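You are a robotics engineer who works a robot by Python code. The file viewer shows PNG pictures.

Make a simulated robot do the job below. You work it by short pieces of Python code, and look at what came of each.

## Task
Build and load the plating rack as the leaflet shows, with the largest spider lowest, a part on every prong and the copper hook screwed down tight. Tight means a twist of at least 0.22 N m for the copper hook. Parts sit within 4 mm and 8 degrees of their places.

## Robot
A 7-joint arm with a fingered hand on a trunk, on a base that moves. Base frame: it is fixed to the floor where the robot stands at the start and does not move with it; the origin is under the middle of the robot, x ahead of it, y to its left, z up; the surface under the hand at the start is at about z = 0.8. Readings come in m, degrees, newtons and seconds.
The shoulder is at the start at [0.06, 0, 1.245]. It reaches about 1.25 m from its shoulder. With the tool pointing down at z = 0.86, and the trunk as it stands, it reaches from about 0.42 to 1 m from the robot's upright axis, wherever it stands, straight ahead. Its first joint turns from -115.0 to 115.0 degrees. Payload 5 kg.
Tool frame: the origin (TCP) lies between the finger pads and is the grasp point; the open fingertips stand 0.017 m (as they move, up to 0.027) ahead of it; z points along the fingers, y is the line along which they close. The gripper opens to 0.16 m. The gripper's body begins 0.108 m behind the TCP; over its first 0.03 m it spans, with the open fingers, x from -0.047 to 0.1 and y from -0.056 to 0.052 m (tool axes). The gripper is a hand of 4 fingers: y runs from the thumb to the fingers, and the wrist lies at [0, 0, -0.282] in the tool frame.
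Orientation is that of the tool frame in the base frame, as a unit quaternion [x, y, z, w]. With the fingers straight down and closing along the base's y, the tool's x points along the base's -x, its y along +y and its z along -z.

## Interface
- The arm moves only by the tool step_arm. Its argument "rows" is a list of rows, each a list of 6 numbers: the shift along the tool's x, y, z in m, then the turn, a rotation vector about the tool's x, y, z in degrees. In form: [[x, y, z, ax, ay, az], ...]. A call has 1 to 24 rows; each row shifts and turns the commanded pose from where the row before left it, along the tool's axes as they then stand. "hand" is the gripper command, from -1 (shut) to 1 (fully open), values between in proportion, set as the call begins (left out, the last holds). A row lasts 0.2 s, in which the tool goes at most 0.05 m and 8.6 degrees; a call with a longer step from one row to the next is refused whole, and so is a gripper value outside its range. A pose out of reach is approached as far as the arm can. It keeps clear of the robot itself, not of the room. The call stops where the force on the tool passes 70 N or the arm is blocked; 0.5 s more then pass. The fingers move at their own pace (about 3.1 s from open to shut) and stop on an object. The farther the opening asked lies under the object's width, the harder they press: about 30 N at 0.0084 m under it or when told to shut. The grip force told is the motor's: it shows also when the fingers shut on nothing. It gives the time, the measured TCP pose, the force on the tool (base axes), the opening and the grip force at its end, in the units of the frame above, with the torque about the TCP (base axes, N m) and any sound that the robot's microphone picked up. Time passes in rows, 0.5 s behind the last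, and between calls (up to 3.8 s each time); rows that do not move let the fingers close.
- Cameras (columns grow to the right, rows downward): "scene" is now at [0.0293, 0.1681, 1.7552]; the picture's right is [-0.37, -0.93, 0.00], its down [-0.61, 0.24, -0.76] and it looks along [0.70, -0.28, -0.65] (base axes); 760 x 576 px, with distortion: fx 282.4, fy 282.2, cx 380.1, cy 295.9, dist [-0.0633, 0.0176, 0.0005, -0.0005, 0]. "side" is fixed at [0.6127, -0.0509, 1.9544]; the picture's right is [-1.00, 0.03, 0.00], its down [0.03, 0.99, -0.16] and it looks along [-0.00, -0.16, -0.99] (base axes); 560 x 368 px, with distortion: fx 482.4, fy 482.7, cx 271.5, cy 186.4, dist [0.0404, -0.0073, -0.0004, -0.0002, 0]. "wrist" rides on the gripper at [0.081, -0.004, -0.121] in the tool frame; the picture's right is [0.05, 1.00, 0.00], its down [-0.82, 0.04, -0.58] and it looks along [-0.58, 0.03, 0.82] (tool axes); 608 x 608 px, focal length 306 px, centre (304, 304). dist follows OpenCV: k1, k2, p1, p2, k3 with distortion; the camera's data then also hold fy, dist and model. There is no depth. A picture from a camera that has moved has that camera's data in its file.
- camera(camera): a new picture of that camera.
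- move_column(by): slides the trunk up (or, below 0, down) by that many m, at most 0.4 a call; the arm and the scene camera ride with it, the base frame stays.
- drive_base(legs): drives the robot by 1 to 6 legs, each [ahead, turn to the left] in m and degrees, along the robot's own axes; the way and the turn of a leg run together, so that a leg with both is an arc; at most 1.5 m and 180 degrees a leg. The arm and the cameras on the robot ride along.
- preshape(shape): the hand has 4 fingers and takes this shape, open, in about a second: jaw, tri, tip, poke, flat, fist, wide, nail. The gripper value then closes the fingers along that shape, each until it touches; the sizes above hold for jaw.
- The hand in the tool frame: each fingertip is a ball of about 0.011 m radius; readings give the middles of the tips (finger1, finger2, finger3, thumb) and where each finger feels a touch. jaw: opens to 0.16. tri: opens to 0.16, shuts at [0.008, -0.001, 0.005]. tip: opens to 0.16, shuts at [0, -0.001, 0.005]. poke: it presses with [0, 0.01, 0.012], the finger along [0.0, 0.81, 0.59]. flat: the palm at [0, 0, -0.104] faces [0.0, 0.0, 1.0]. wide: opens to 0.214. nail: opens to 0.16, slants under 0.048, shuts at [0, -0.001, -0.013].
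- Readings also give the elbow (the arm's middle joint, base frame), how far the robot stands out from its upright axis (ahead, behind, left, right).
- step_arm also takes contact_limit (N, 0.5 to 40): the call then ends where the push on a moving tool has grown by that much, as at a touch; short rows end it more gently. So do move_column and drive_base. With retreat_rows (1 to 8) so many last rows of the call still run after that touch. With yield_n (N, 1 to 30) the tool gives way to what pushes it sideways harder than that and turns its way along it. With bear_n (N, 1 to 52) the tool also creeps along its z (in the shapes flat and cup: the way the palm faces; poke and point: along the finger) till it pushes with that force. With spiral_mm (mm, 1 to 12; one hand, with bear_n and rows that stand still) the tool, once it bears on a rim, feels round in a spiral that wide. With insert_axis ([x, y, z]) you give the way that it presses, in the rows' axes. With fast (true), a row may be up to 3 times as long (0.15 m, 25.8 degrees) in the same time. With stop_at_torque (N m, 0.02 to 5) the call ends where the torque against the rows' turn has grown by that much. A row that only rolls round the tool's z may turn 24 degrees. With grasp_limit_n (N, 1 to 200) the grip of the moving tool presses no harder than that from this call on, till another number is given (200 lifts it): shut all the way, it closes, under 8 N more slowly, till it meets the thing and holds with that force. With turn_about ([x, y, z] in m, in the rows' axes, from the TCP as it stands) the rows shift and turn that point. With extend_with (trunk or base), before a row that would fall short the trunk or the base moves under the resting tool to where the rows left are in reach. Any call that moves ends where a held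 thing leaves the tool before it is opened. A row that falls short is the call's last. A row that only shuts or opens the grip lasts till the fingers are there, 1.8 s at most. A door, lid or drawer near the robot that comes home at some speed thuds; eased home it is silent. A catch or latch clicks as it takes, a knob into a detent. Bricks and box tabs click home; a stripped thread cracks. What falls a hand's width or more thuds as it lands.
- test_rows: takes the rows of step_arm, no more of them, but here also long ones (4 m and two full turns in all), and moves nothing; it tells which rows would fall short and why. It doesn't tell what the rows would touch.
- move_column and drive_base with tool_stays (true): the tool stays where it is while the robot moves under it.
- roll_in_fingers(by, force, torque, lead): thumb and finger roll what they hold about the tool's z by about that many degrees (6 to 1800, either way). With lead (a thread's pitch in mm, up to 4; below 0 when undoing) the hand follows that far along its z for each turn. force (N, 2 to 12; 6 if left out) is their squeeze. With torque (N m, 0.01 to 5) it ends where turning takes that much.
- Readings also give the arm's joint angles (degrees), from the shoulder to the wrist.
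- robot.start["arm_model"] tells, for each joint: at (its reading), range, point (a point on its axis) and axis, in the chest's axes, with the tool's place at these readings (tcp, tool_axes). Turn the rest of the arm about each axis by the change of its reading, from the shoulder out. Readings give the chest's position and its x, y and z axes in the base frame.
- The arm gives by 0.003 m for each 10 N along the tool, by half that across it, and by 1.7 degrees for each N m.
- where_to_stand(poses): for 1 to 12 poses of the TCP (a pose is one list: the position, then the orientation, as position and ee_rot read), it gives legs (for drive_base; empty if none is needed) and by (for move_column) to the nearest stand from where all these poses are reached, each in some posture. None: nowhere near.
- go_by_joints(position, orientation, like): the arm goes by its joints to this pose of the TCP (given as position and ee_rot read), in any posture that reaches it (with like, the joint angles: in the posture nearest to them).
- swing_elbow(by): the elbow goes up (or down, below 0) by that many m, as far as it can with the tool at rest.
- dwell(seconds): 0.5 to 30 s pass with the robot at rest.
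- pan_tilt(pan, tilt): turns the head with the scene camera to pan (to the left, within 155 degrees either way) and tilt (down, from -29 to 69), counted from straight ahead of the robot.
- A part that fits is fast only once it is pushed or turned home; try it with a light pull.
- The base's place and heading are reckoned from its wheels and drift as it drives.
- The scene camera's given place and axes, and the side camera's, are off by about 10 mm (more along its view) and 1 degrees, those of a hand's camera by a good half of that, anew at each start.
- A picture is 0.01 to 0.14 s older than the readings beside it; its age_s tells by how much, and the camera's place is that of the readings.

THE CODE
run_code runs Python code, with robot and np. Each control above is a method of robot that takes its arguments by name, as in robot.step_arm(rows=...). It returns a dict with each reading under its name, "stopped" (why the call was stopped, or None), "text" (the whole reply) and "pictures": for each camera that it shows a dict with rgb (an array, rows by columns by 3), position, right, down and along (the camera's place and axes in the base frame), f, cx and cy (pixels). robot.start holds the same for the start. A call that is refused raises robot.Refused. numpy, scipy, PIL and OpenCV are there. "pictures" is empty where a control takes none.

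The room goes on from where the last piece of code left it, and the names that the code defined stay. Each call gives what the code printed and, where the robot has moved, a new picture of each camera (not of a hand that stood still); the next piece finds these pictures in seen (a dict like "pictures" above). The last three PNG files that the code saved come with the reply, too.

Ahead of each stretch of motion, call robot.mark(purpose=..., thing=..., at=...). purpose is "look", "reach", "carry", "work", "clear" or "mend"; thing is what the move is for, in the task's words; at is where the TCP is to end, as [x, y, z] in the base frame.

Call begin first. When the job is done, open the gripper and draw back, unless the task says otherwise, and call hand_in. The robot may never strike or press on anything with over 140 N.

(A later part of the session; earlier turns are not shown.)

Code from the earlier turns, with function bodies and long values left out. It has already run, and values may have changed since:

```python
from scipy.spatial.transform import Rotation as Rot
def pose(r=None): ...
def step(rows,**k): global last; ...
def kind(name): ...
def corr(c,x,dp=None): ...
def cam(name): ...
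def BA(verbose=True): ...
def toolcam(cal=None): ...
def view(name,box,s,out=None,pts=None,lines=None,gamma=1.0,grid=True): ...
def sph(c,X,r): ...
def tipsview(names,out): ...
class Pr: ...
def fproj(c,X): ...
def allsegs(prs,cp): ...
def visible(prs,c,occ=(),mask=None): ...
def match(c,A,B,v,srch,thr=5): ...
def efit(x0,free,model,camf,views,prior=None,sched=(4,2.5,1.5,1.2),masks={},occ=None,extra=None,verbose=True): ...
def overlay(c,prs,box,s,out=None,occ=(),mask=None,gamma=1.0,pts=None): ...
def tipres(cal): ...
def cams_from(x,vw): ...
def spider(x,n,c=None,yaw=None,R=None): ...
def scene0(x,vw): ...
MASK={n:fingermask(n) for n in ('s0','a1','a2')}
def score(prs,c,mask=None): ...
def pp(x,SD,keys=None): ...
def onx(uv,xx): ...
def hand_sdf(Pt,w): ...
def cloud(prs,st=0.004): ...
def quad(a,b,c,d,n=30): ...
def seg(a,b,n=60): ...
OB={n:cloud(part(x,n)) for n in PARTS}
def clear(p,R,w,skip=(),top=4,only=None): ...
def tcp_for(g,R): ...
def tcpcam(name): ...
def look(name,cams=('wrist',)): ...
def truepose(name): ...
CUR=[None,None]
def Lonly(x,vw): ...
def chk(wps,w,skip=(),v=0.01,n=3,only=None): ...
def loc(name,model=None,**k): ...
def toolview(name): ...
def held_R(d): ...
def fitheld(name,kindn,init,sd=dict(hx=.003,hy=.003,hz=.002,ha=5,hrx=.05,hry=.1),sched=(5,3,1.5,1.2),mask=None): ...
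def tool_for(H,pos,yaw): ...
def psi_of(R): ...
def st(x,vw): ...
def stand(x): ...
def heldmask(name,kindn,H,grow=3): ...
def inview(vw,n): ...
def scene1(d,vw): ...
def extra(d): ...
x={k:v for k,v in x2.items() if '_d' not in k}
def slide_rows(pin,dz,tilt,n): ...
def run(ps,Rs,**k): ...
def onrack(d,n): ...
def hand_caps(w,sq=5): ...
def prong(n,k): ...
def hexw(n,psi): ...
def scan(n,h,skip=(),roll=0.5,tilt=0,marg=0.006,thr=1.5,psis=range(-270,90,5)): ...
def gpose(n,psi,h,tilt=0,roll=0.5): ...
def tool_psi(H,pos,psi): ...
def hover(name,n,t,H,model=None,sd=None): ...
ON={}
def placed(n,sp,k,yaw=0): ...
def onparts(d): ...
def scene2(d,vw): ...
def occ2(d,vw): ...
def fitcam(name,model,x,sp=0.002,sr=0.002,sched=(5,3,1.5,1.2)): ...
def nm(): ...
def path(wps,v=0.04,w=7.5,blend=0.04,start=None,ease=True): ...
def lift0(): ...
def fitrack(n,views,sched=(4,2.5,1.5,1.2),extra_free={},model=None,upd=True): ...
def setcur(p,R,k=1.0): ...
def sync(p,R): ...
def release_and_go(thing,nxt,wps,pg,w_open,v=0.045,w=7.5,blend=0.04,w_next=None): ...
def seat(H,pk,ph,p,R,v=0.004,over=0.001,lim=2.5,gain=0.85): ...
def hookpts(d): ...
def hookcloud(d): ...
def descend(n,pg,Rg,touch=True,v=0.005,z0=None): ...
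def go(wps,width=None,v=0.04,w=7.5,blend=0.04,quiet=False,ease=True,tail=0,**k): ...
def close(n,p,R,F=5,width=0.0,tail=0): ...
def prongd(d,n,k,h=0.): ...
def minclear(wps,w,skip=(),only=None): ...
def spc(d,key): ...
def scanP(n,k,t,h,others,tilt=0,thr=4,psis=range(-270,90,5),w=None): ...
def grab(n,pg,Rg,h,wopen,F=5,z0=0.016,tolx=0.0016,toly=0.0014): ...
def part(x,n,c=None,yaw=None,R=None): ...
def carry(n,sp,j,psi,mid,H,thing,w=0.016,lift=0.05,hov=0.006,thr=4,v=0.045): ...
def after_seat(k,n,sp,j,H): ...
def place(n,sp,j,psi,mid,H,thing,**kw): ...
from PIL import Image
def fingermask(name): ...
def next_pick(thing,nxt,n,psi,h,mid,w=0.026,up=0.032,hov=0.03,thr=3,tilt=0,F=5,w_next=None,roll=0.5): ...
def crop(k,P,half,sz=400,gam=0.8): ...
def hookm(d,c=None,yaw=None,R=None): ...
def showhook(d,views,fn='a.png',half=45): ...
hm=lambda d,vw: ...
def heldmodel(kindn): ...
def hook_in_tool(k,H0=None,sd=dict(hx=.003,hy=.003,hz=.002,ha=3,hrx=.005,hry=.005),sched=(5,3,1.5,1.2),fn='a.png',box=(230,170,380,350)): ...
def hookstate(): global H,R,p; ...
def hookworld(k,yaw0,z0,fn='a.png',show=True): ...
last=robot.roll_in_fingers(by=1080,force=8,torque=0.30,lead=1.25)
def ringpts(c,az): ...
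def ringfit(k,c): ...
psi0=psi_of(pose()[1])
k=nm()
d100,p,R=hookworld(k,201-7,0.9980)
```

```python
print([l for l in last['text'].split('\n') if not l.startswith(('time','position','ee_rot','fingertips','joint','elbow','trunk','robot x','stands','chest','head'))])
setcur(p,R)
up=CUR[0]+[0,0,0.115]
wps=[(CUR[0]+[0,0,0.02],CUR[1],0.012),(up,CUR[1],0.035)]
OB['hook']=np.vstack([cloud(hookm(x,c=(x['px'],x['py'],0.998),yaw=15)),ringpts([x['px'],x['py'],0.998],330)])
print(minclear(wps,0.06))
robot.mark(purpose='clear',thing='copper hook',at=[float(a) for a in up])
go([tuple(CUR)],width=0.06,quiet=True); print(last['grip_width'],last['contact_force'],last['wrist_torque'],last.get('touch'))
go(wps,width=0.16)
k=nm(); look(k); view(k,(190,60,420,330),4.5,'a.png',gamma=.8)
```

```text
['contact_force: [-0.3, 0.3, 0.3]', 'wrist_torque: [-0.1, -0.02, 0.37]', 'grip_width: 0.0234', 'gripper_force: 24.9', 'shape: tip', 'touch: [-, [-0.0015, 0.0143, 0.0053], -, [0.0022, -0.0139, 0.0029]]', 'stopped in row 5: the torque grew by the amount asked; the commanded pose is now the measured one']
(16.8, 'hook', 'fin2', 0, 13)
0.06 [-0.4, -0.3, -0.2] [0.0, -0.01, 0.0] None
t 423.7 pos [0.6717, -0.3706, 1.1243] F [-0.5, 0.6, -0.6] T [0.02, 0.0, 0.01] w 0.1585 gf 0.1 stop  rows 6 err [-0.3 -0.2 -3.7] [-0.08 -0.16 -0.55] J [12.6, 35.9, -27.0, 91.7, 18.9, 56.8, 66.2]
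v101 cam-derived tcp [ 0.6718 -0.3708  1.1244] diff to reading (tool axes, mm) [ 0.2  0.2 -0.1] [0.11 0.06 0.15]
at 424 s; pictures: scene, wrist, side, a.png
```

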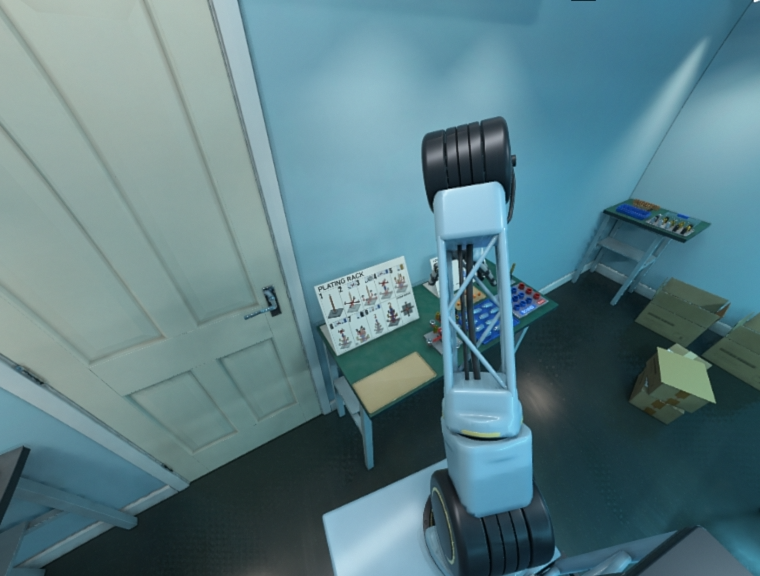

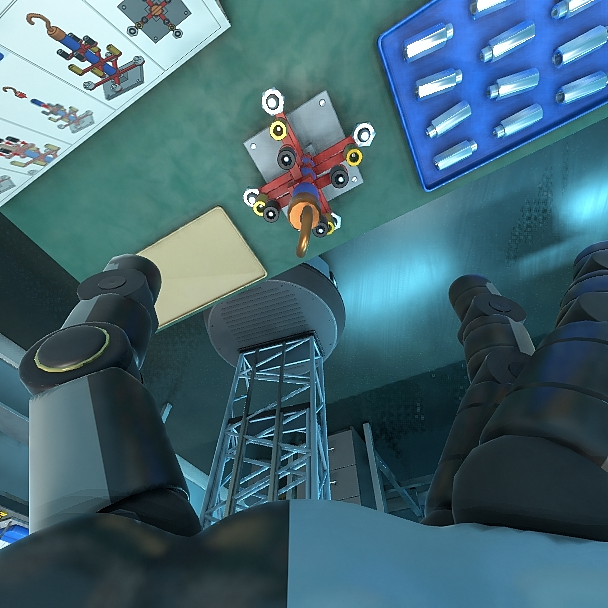

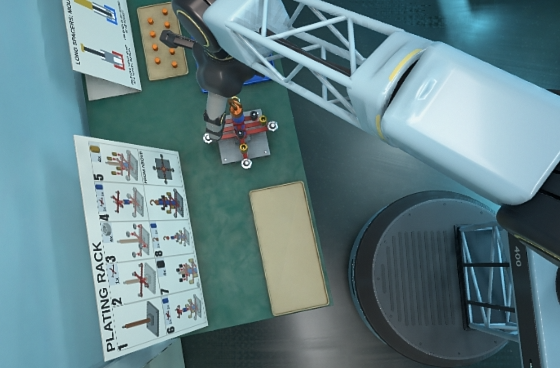

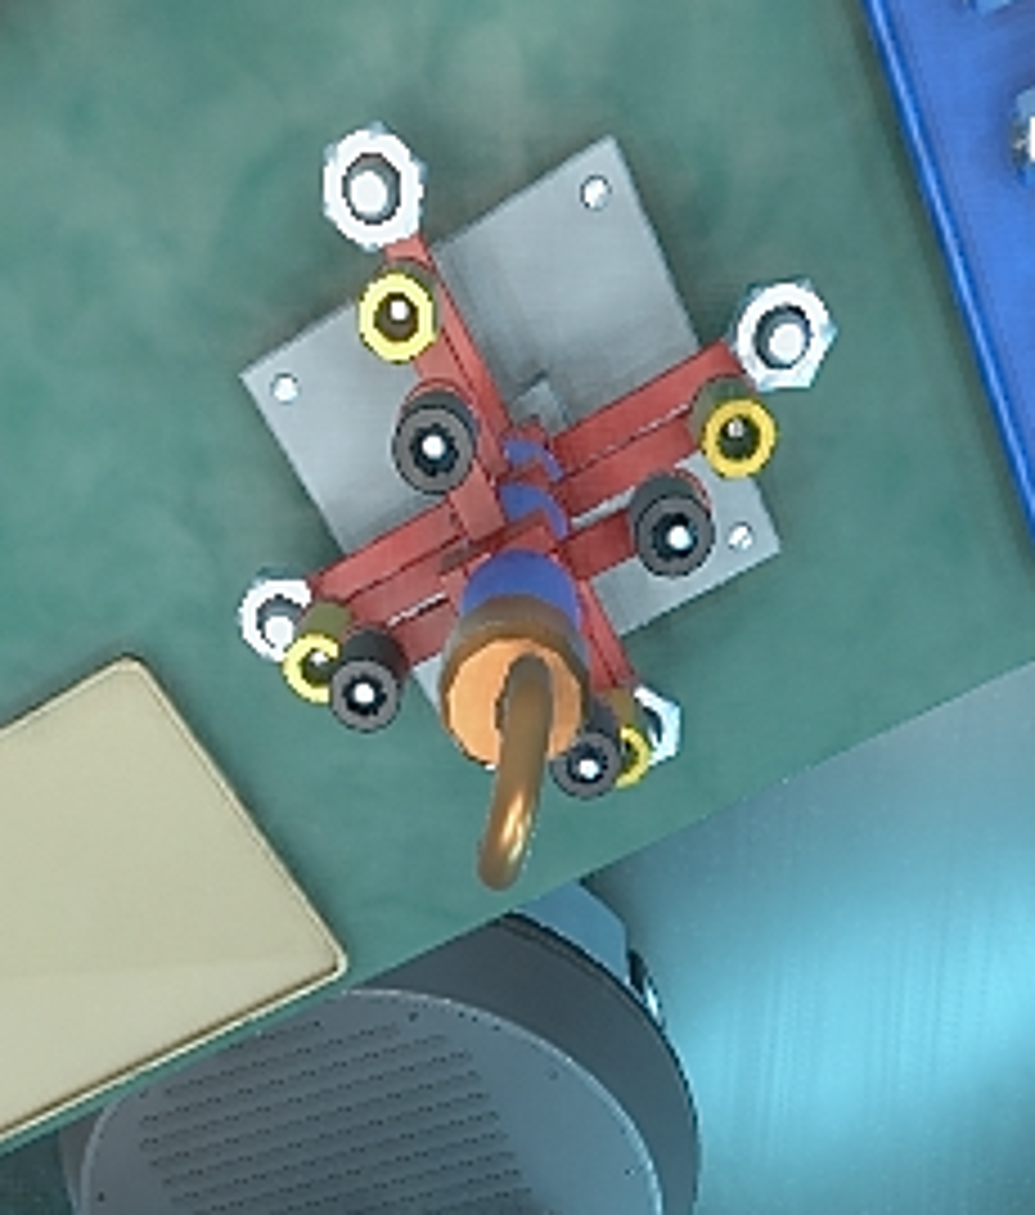

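```python
MASK['v101']=fingermask('v101'); x.update(La=9.5,Ma=9.3,Sa=7.9)
for n in 'LMS': OB[n]=cloud(onrack(x,n))
d_=fitcam('v101',scene2,x,sr=0.0015)
views=['v95','v96','v97','v99','v100','v101']
def tops(d,vw):
    o=[]
    for n,(sp,j,yw) in ON.items():
        t=n[:2]; c=prongd(x,sp,j)+[d[n+'_x'],d[n+'_y'],d[n+'_z']]
        o.append(Pr(c,0,0,{'nu':x['nuT'],'br':x['brT'],'bk':x['bkR']}[t],x[t+'H']-1e-5,x[t+'H'],hole=(0,x[t+'r']),side=False,bot=False))
    return o
d=dict(x); fr={}
for n in ON:
    for a in 'xyz': d[f'{n}_{a}']=0.; fr[f'{n}_{a}']=0.002
for k_ in views: MASK[k_]=np.zeros((608,608),bool); MASK[k_][265:,:]=True
d,SD=efit(d,fr,tops,lambda d,v:cam(v),views,masks=MASK,sched=(3,2,1.5,1.2))
for n,(sp,j,yw) in sorted(ON.items(),key=lambda a:a[1][:2]): print(sp,j,n,np.round([d[f'{n}_{a}']*1e3 for a in 'xyz'],1),'sd z',round(SD[n+'_z']*1e3,2))
overlay(cam('v101'),tops(d,0),(220,70,400,270),6,'a.png',gamma=.8)
```

```text
{'v101': (571, 0.4)}
 cam shift mm [0.16 0.23 0.19] deg [0.08 0.16 0.02]
{'v95': (532, 0.26), 'v96': (522, 0.25), 'v97': (564, 0.28), 'v99': (538, 0.27), 'v100': (530, 0.32), 'v101': (743, 0.28)}
L 0 nut3 [ 0.4 -0.6  0.3] sd z 0.28
L 1 nut2 [ 1.5 -0.2  0.7] sd z 0.33
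L 2 nut4 [ 0.6 -0.  -0.2] sd z 0.31
L 3 nut1 [0.6 0.3 0.5] sd z 0.22
M 0 br1 [-0.3  0.2 -0.4] sd z 0.29
M 1 br3 [ 0.1 -0.2  0.3] sd z 0.2
M 2 br4 [ 1.1  0.4 -0. ] sd z 0.49
M 3 br2 [-0.4  0.6  0.1] sd z 0.14
S 0 bk3 [-0.6  0.5 -0.9] sd z 0.21
S 1 bk2 [ 0.  -0.1  1.1] sd z 0.36
S 2 bk4 [0.8 0.4 0.3] sd z 0.32
S 3 bk1 [0.3 0.8 0.6] sd z 0.1
at 424 s; pictures: a.png
```

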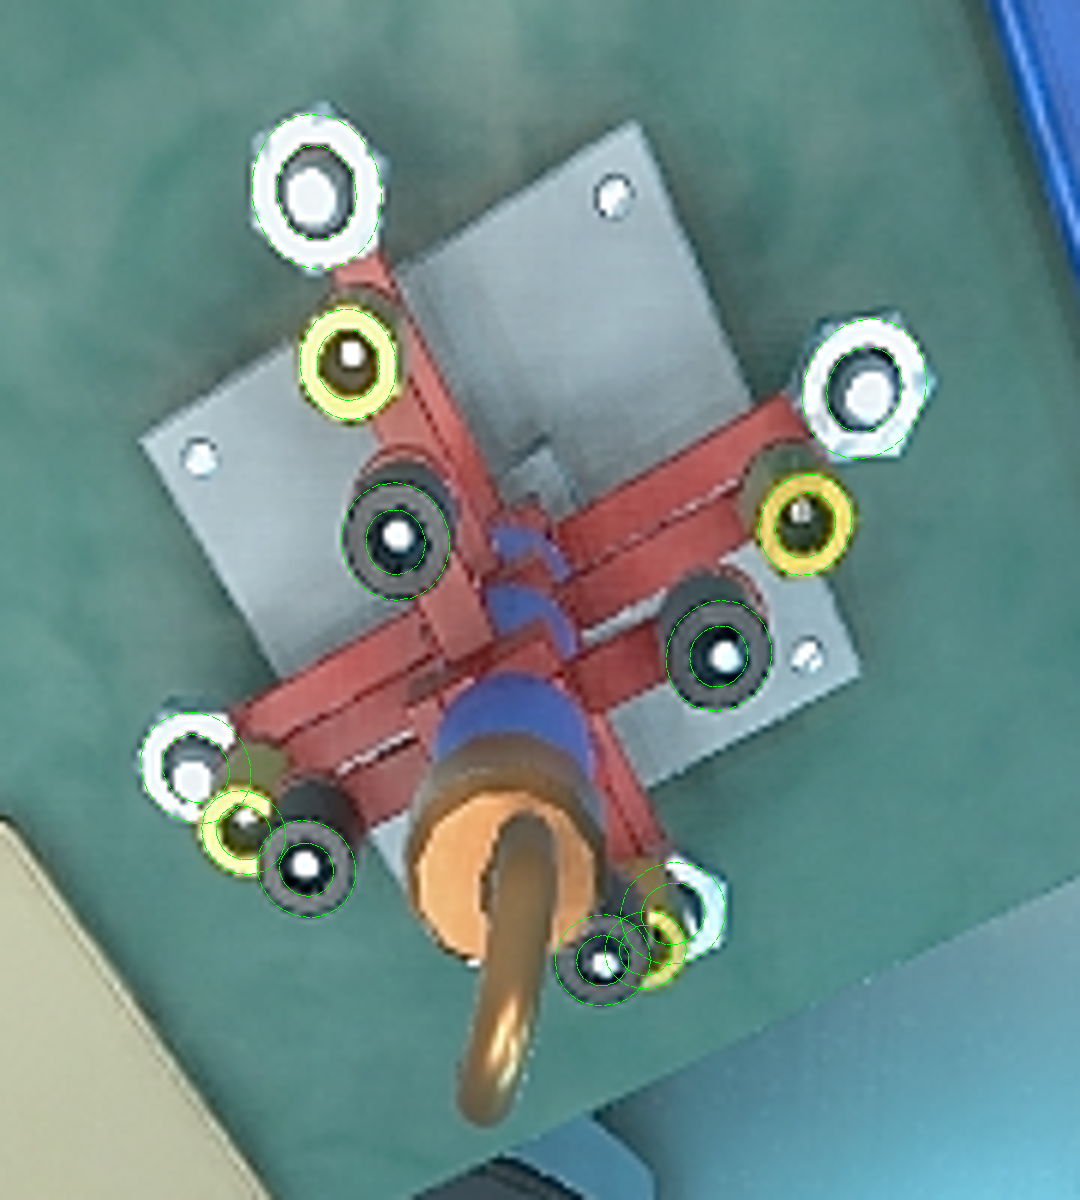

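```python
end=np.array([0.53,-0.17,1.17])
robot.mark(purpose='clear',thing='plating rack',at=[float(a) for a in end])
go([(CUR[0]+[-0.02,0.025,0.035],CUR[1]),(end,Rot.from_euler('z',30,degrees=True)*CUR[1])],v=0.045)
s0=robot.start['pictures']; s1={c:robot.camera(camera=c)['pictures'][c] for c in ('side','scene')}
Image.fromarray(np.vstack([s0['side']['rgb'],s1['side']['rgb']])).resize((1120,1472),Image.LANCZOS).save('a.png')
Image.fromarray(np.hstack([s0['scene']['rgb'][220:430,300:570],s1['scene']['rgb'][220:430,300:570]])).resize((1620,630),Image.LANCZOS).save('b.png')
```

```text
t 425.9 pos [0.5285, -0.1693, 1.1705] F [0.1, -0.8, -0.2] T [0.01, 0.02, -0.01] w 0.1601 gf 0.0 stop  rows 8 err [-1.5  0.7  0.5] [ 0.07 -0.09 -0.5 ] J [-1.0, 10.5, -23.2, 122.2, 5.9, 48.1, 56.0]
at 426 s; pictures: scene, wrist, side, a.png, b.png
```

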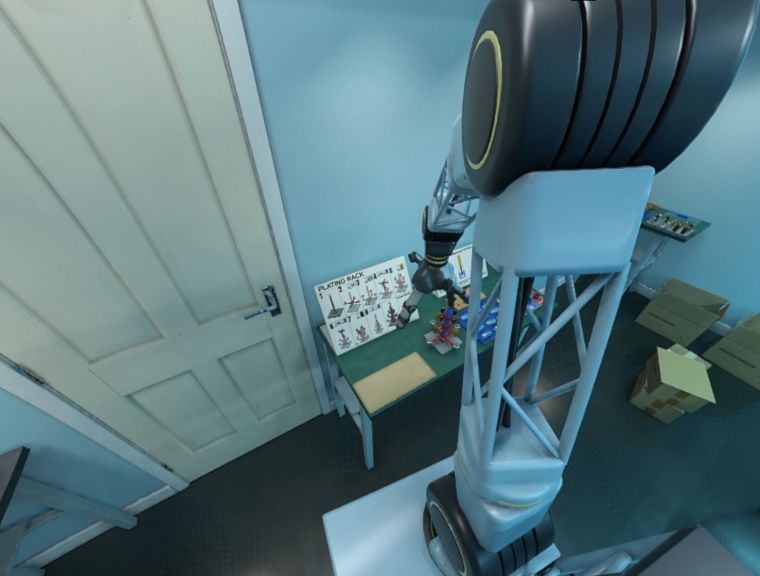

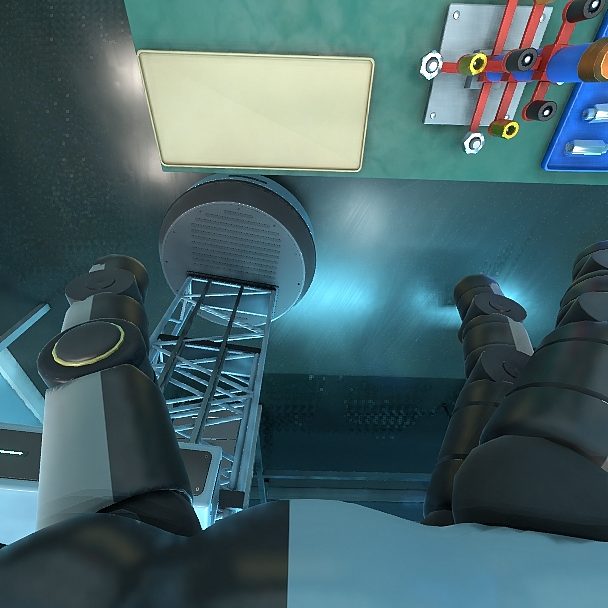

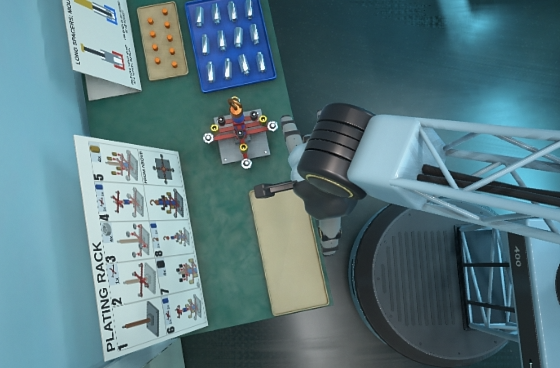

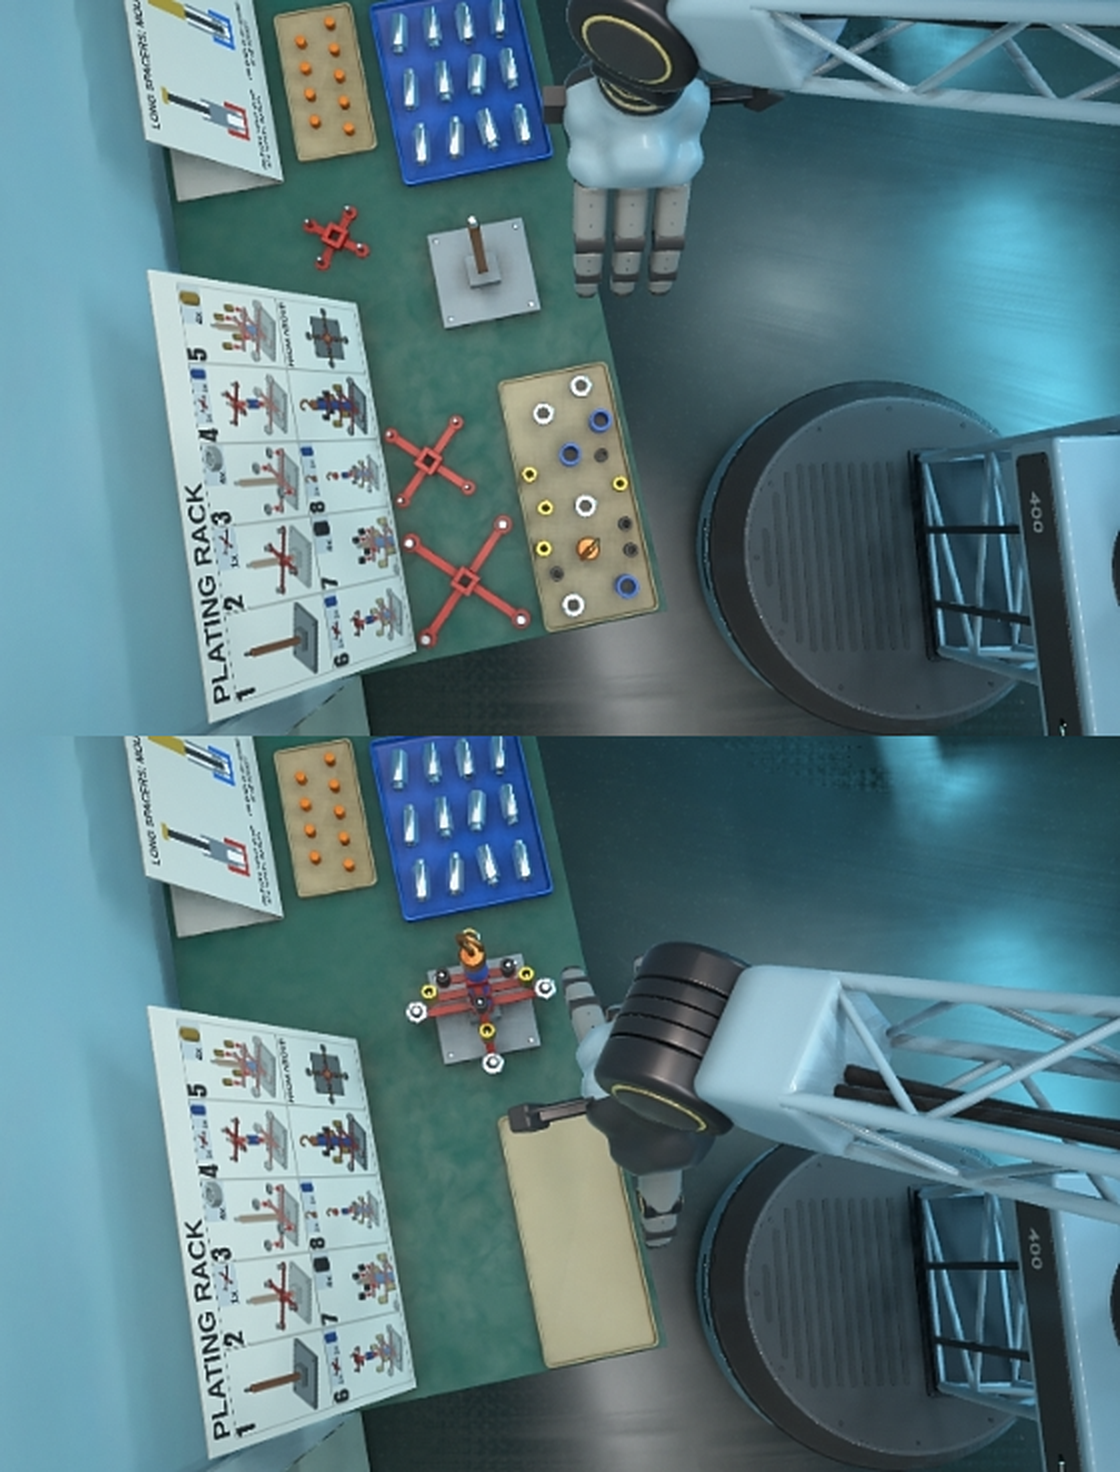

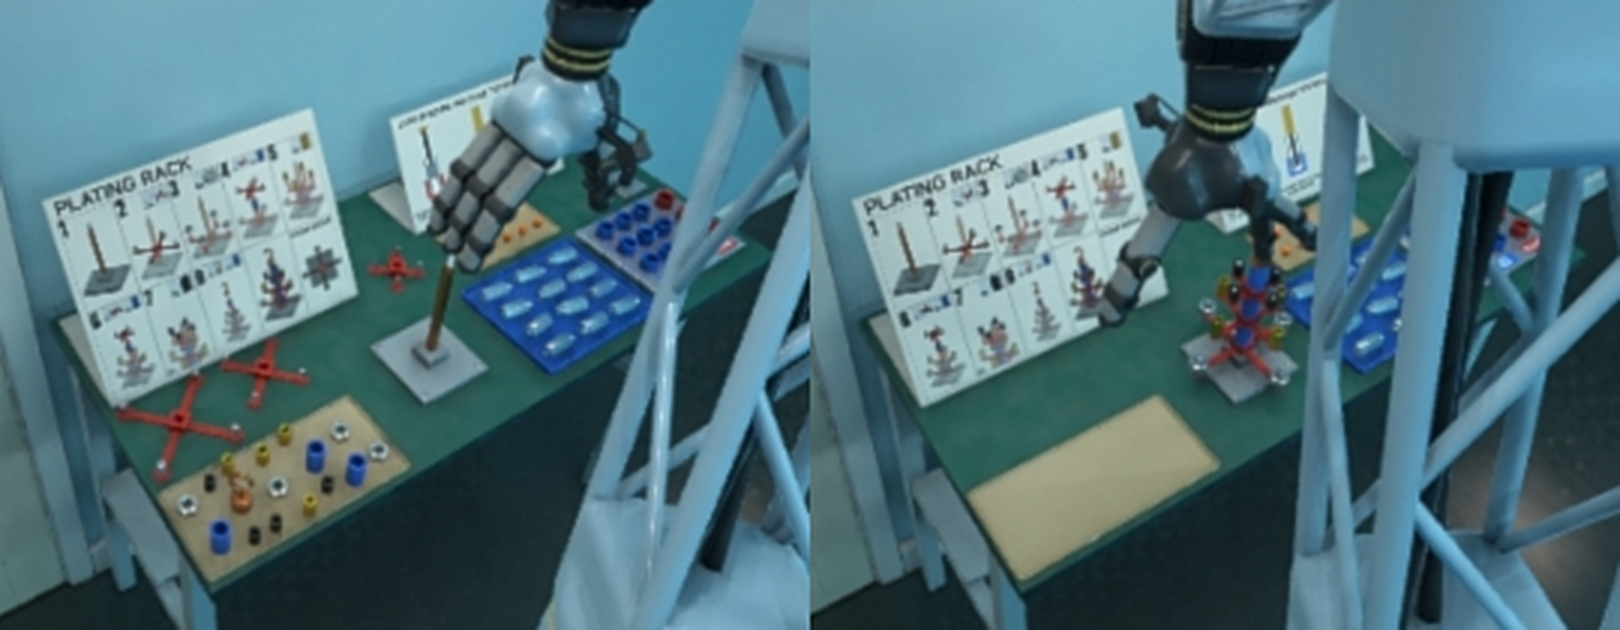

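Request:
hand_in()

```text
Handed in.
```

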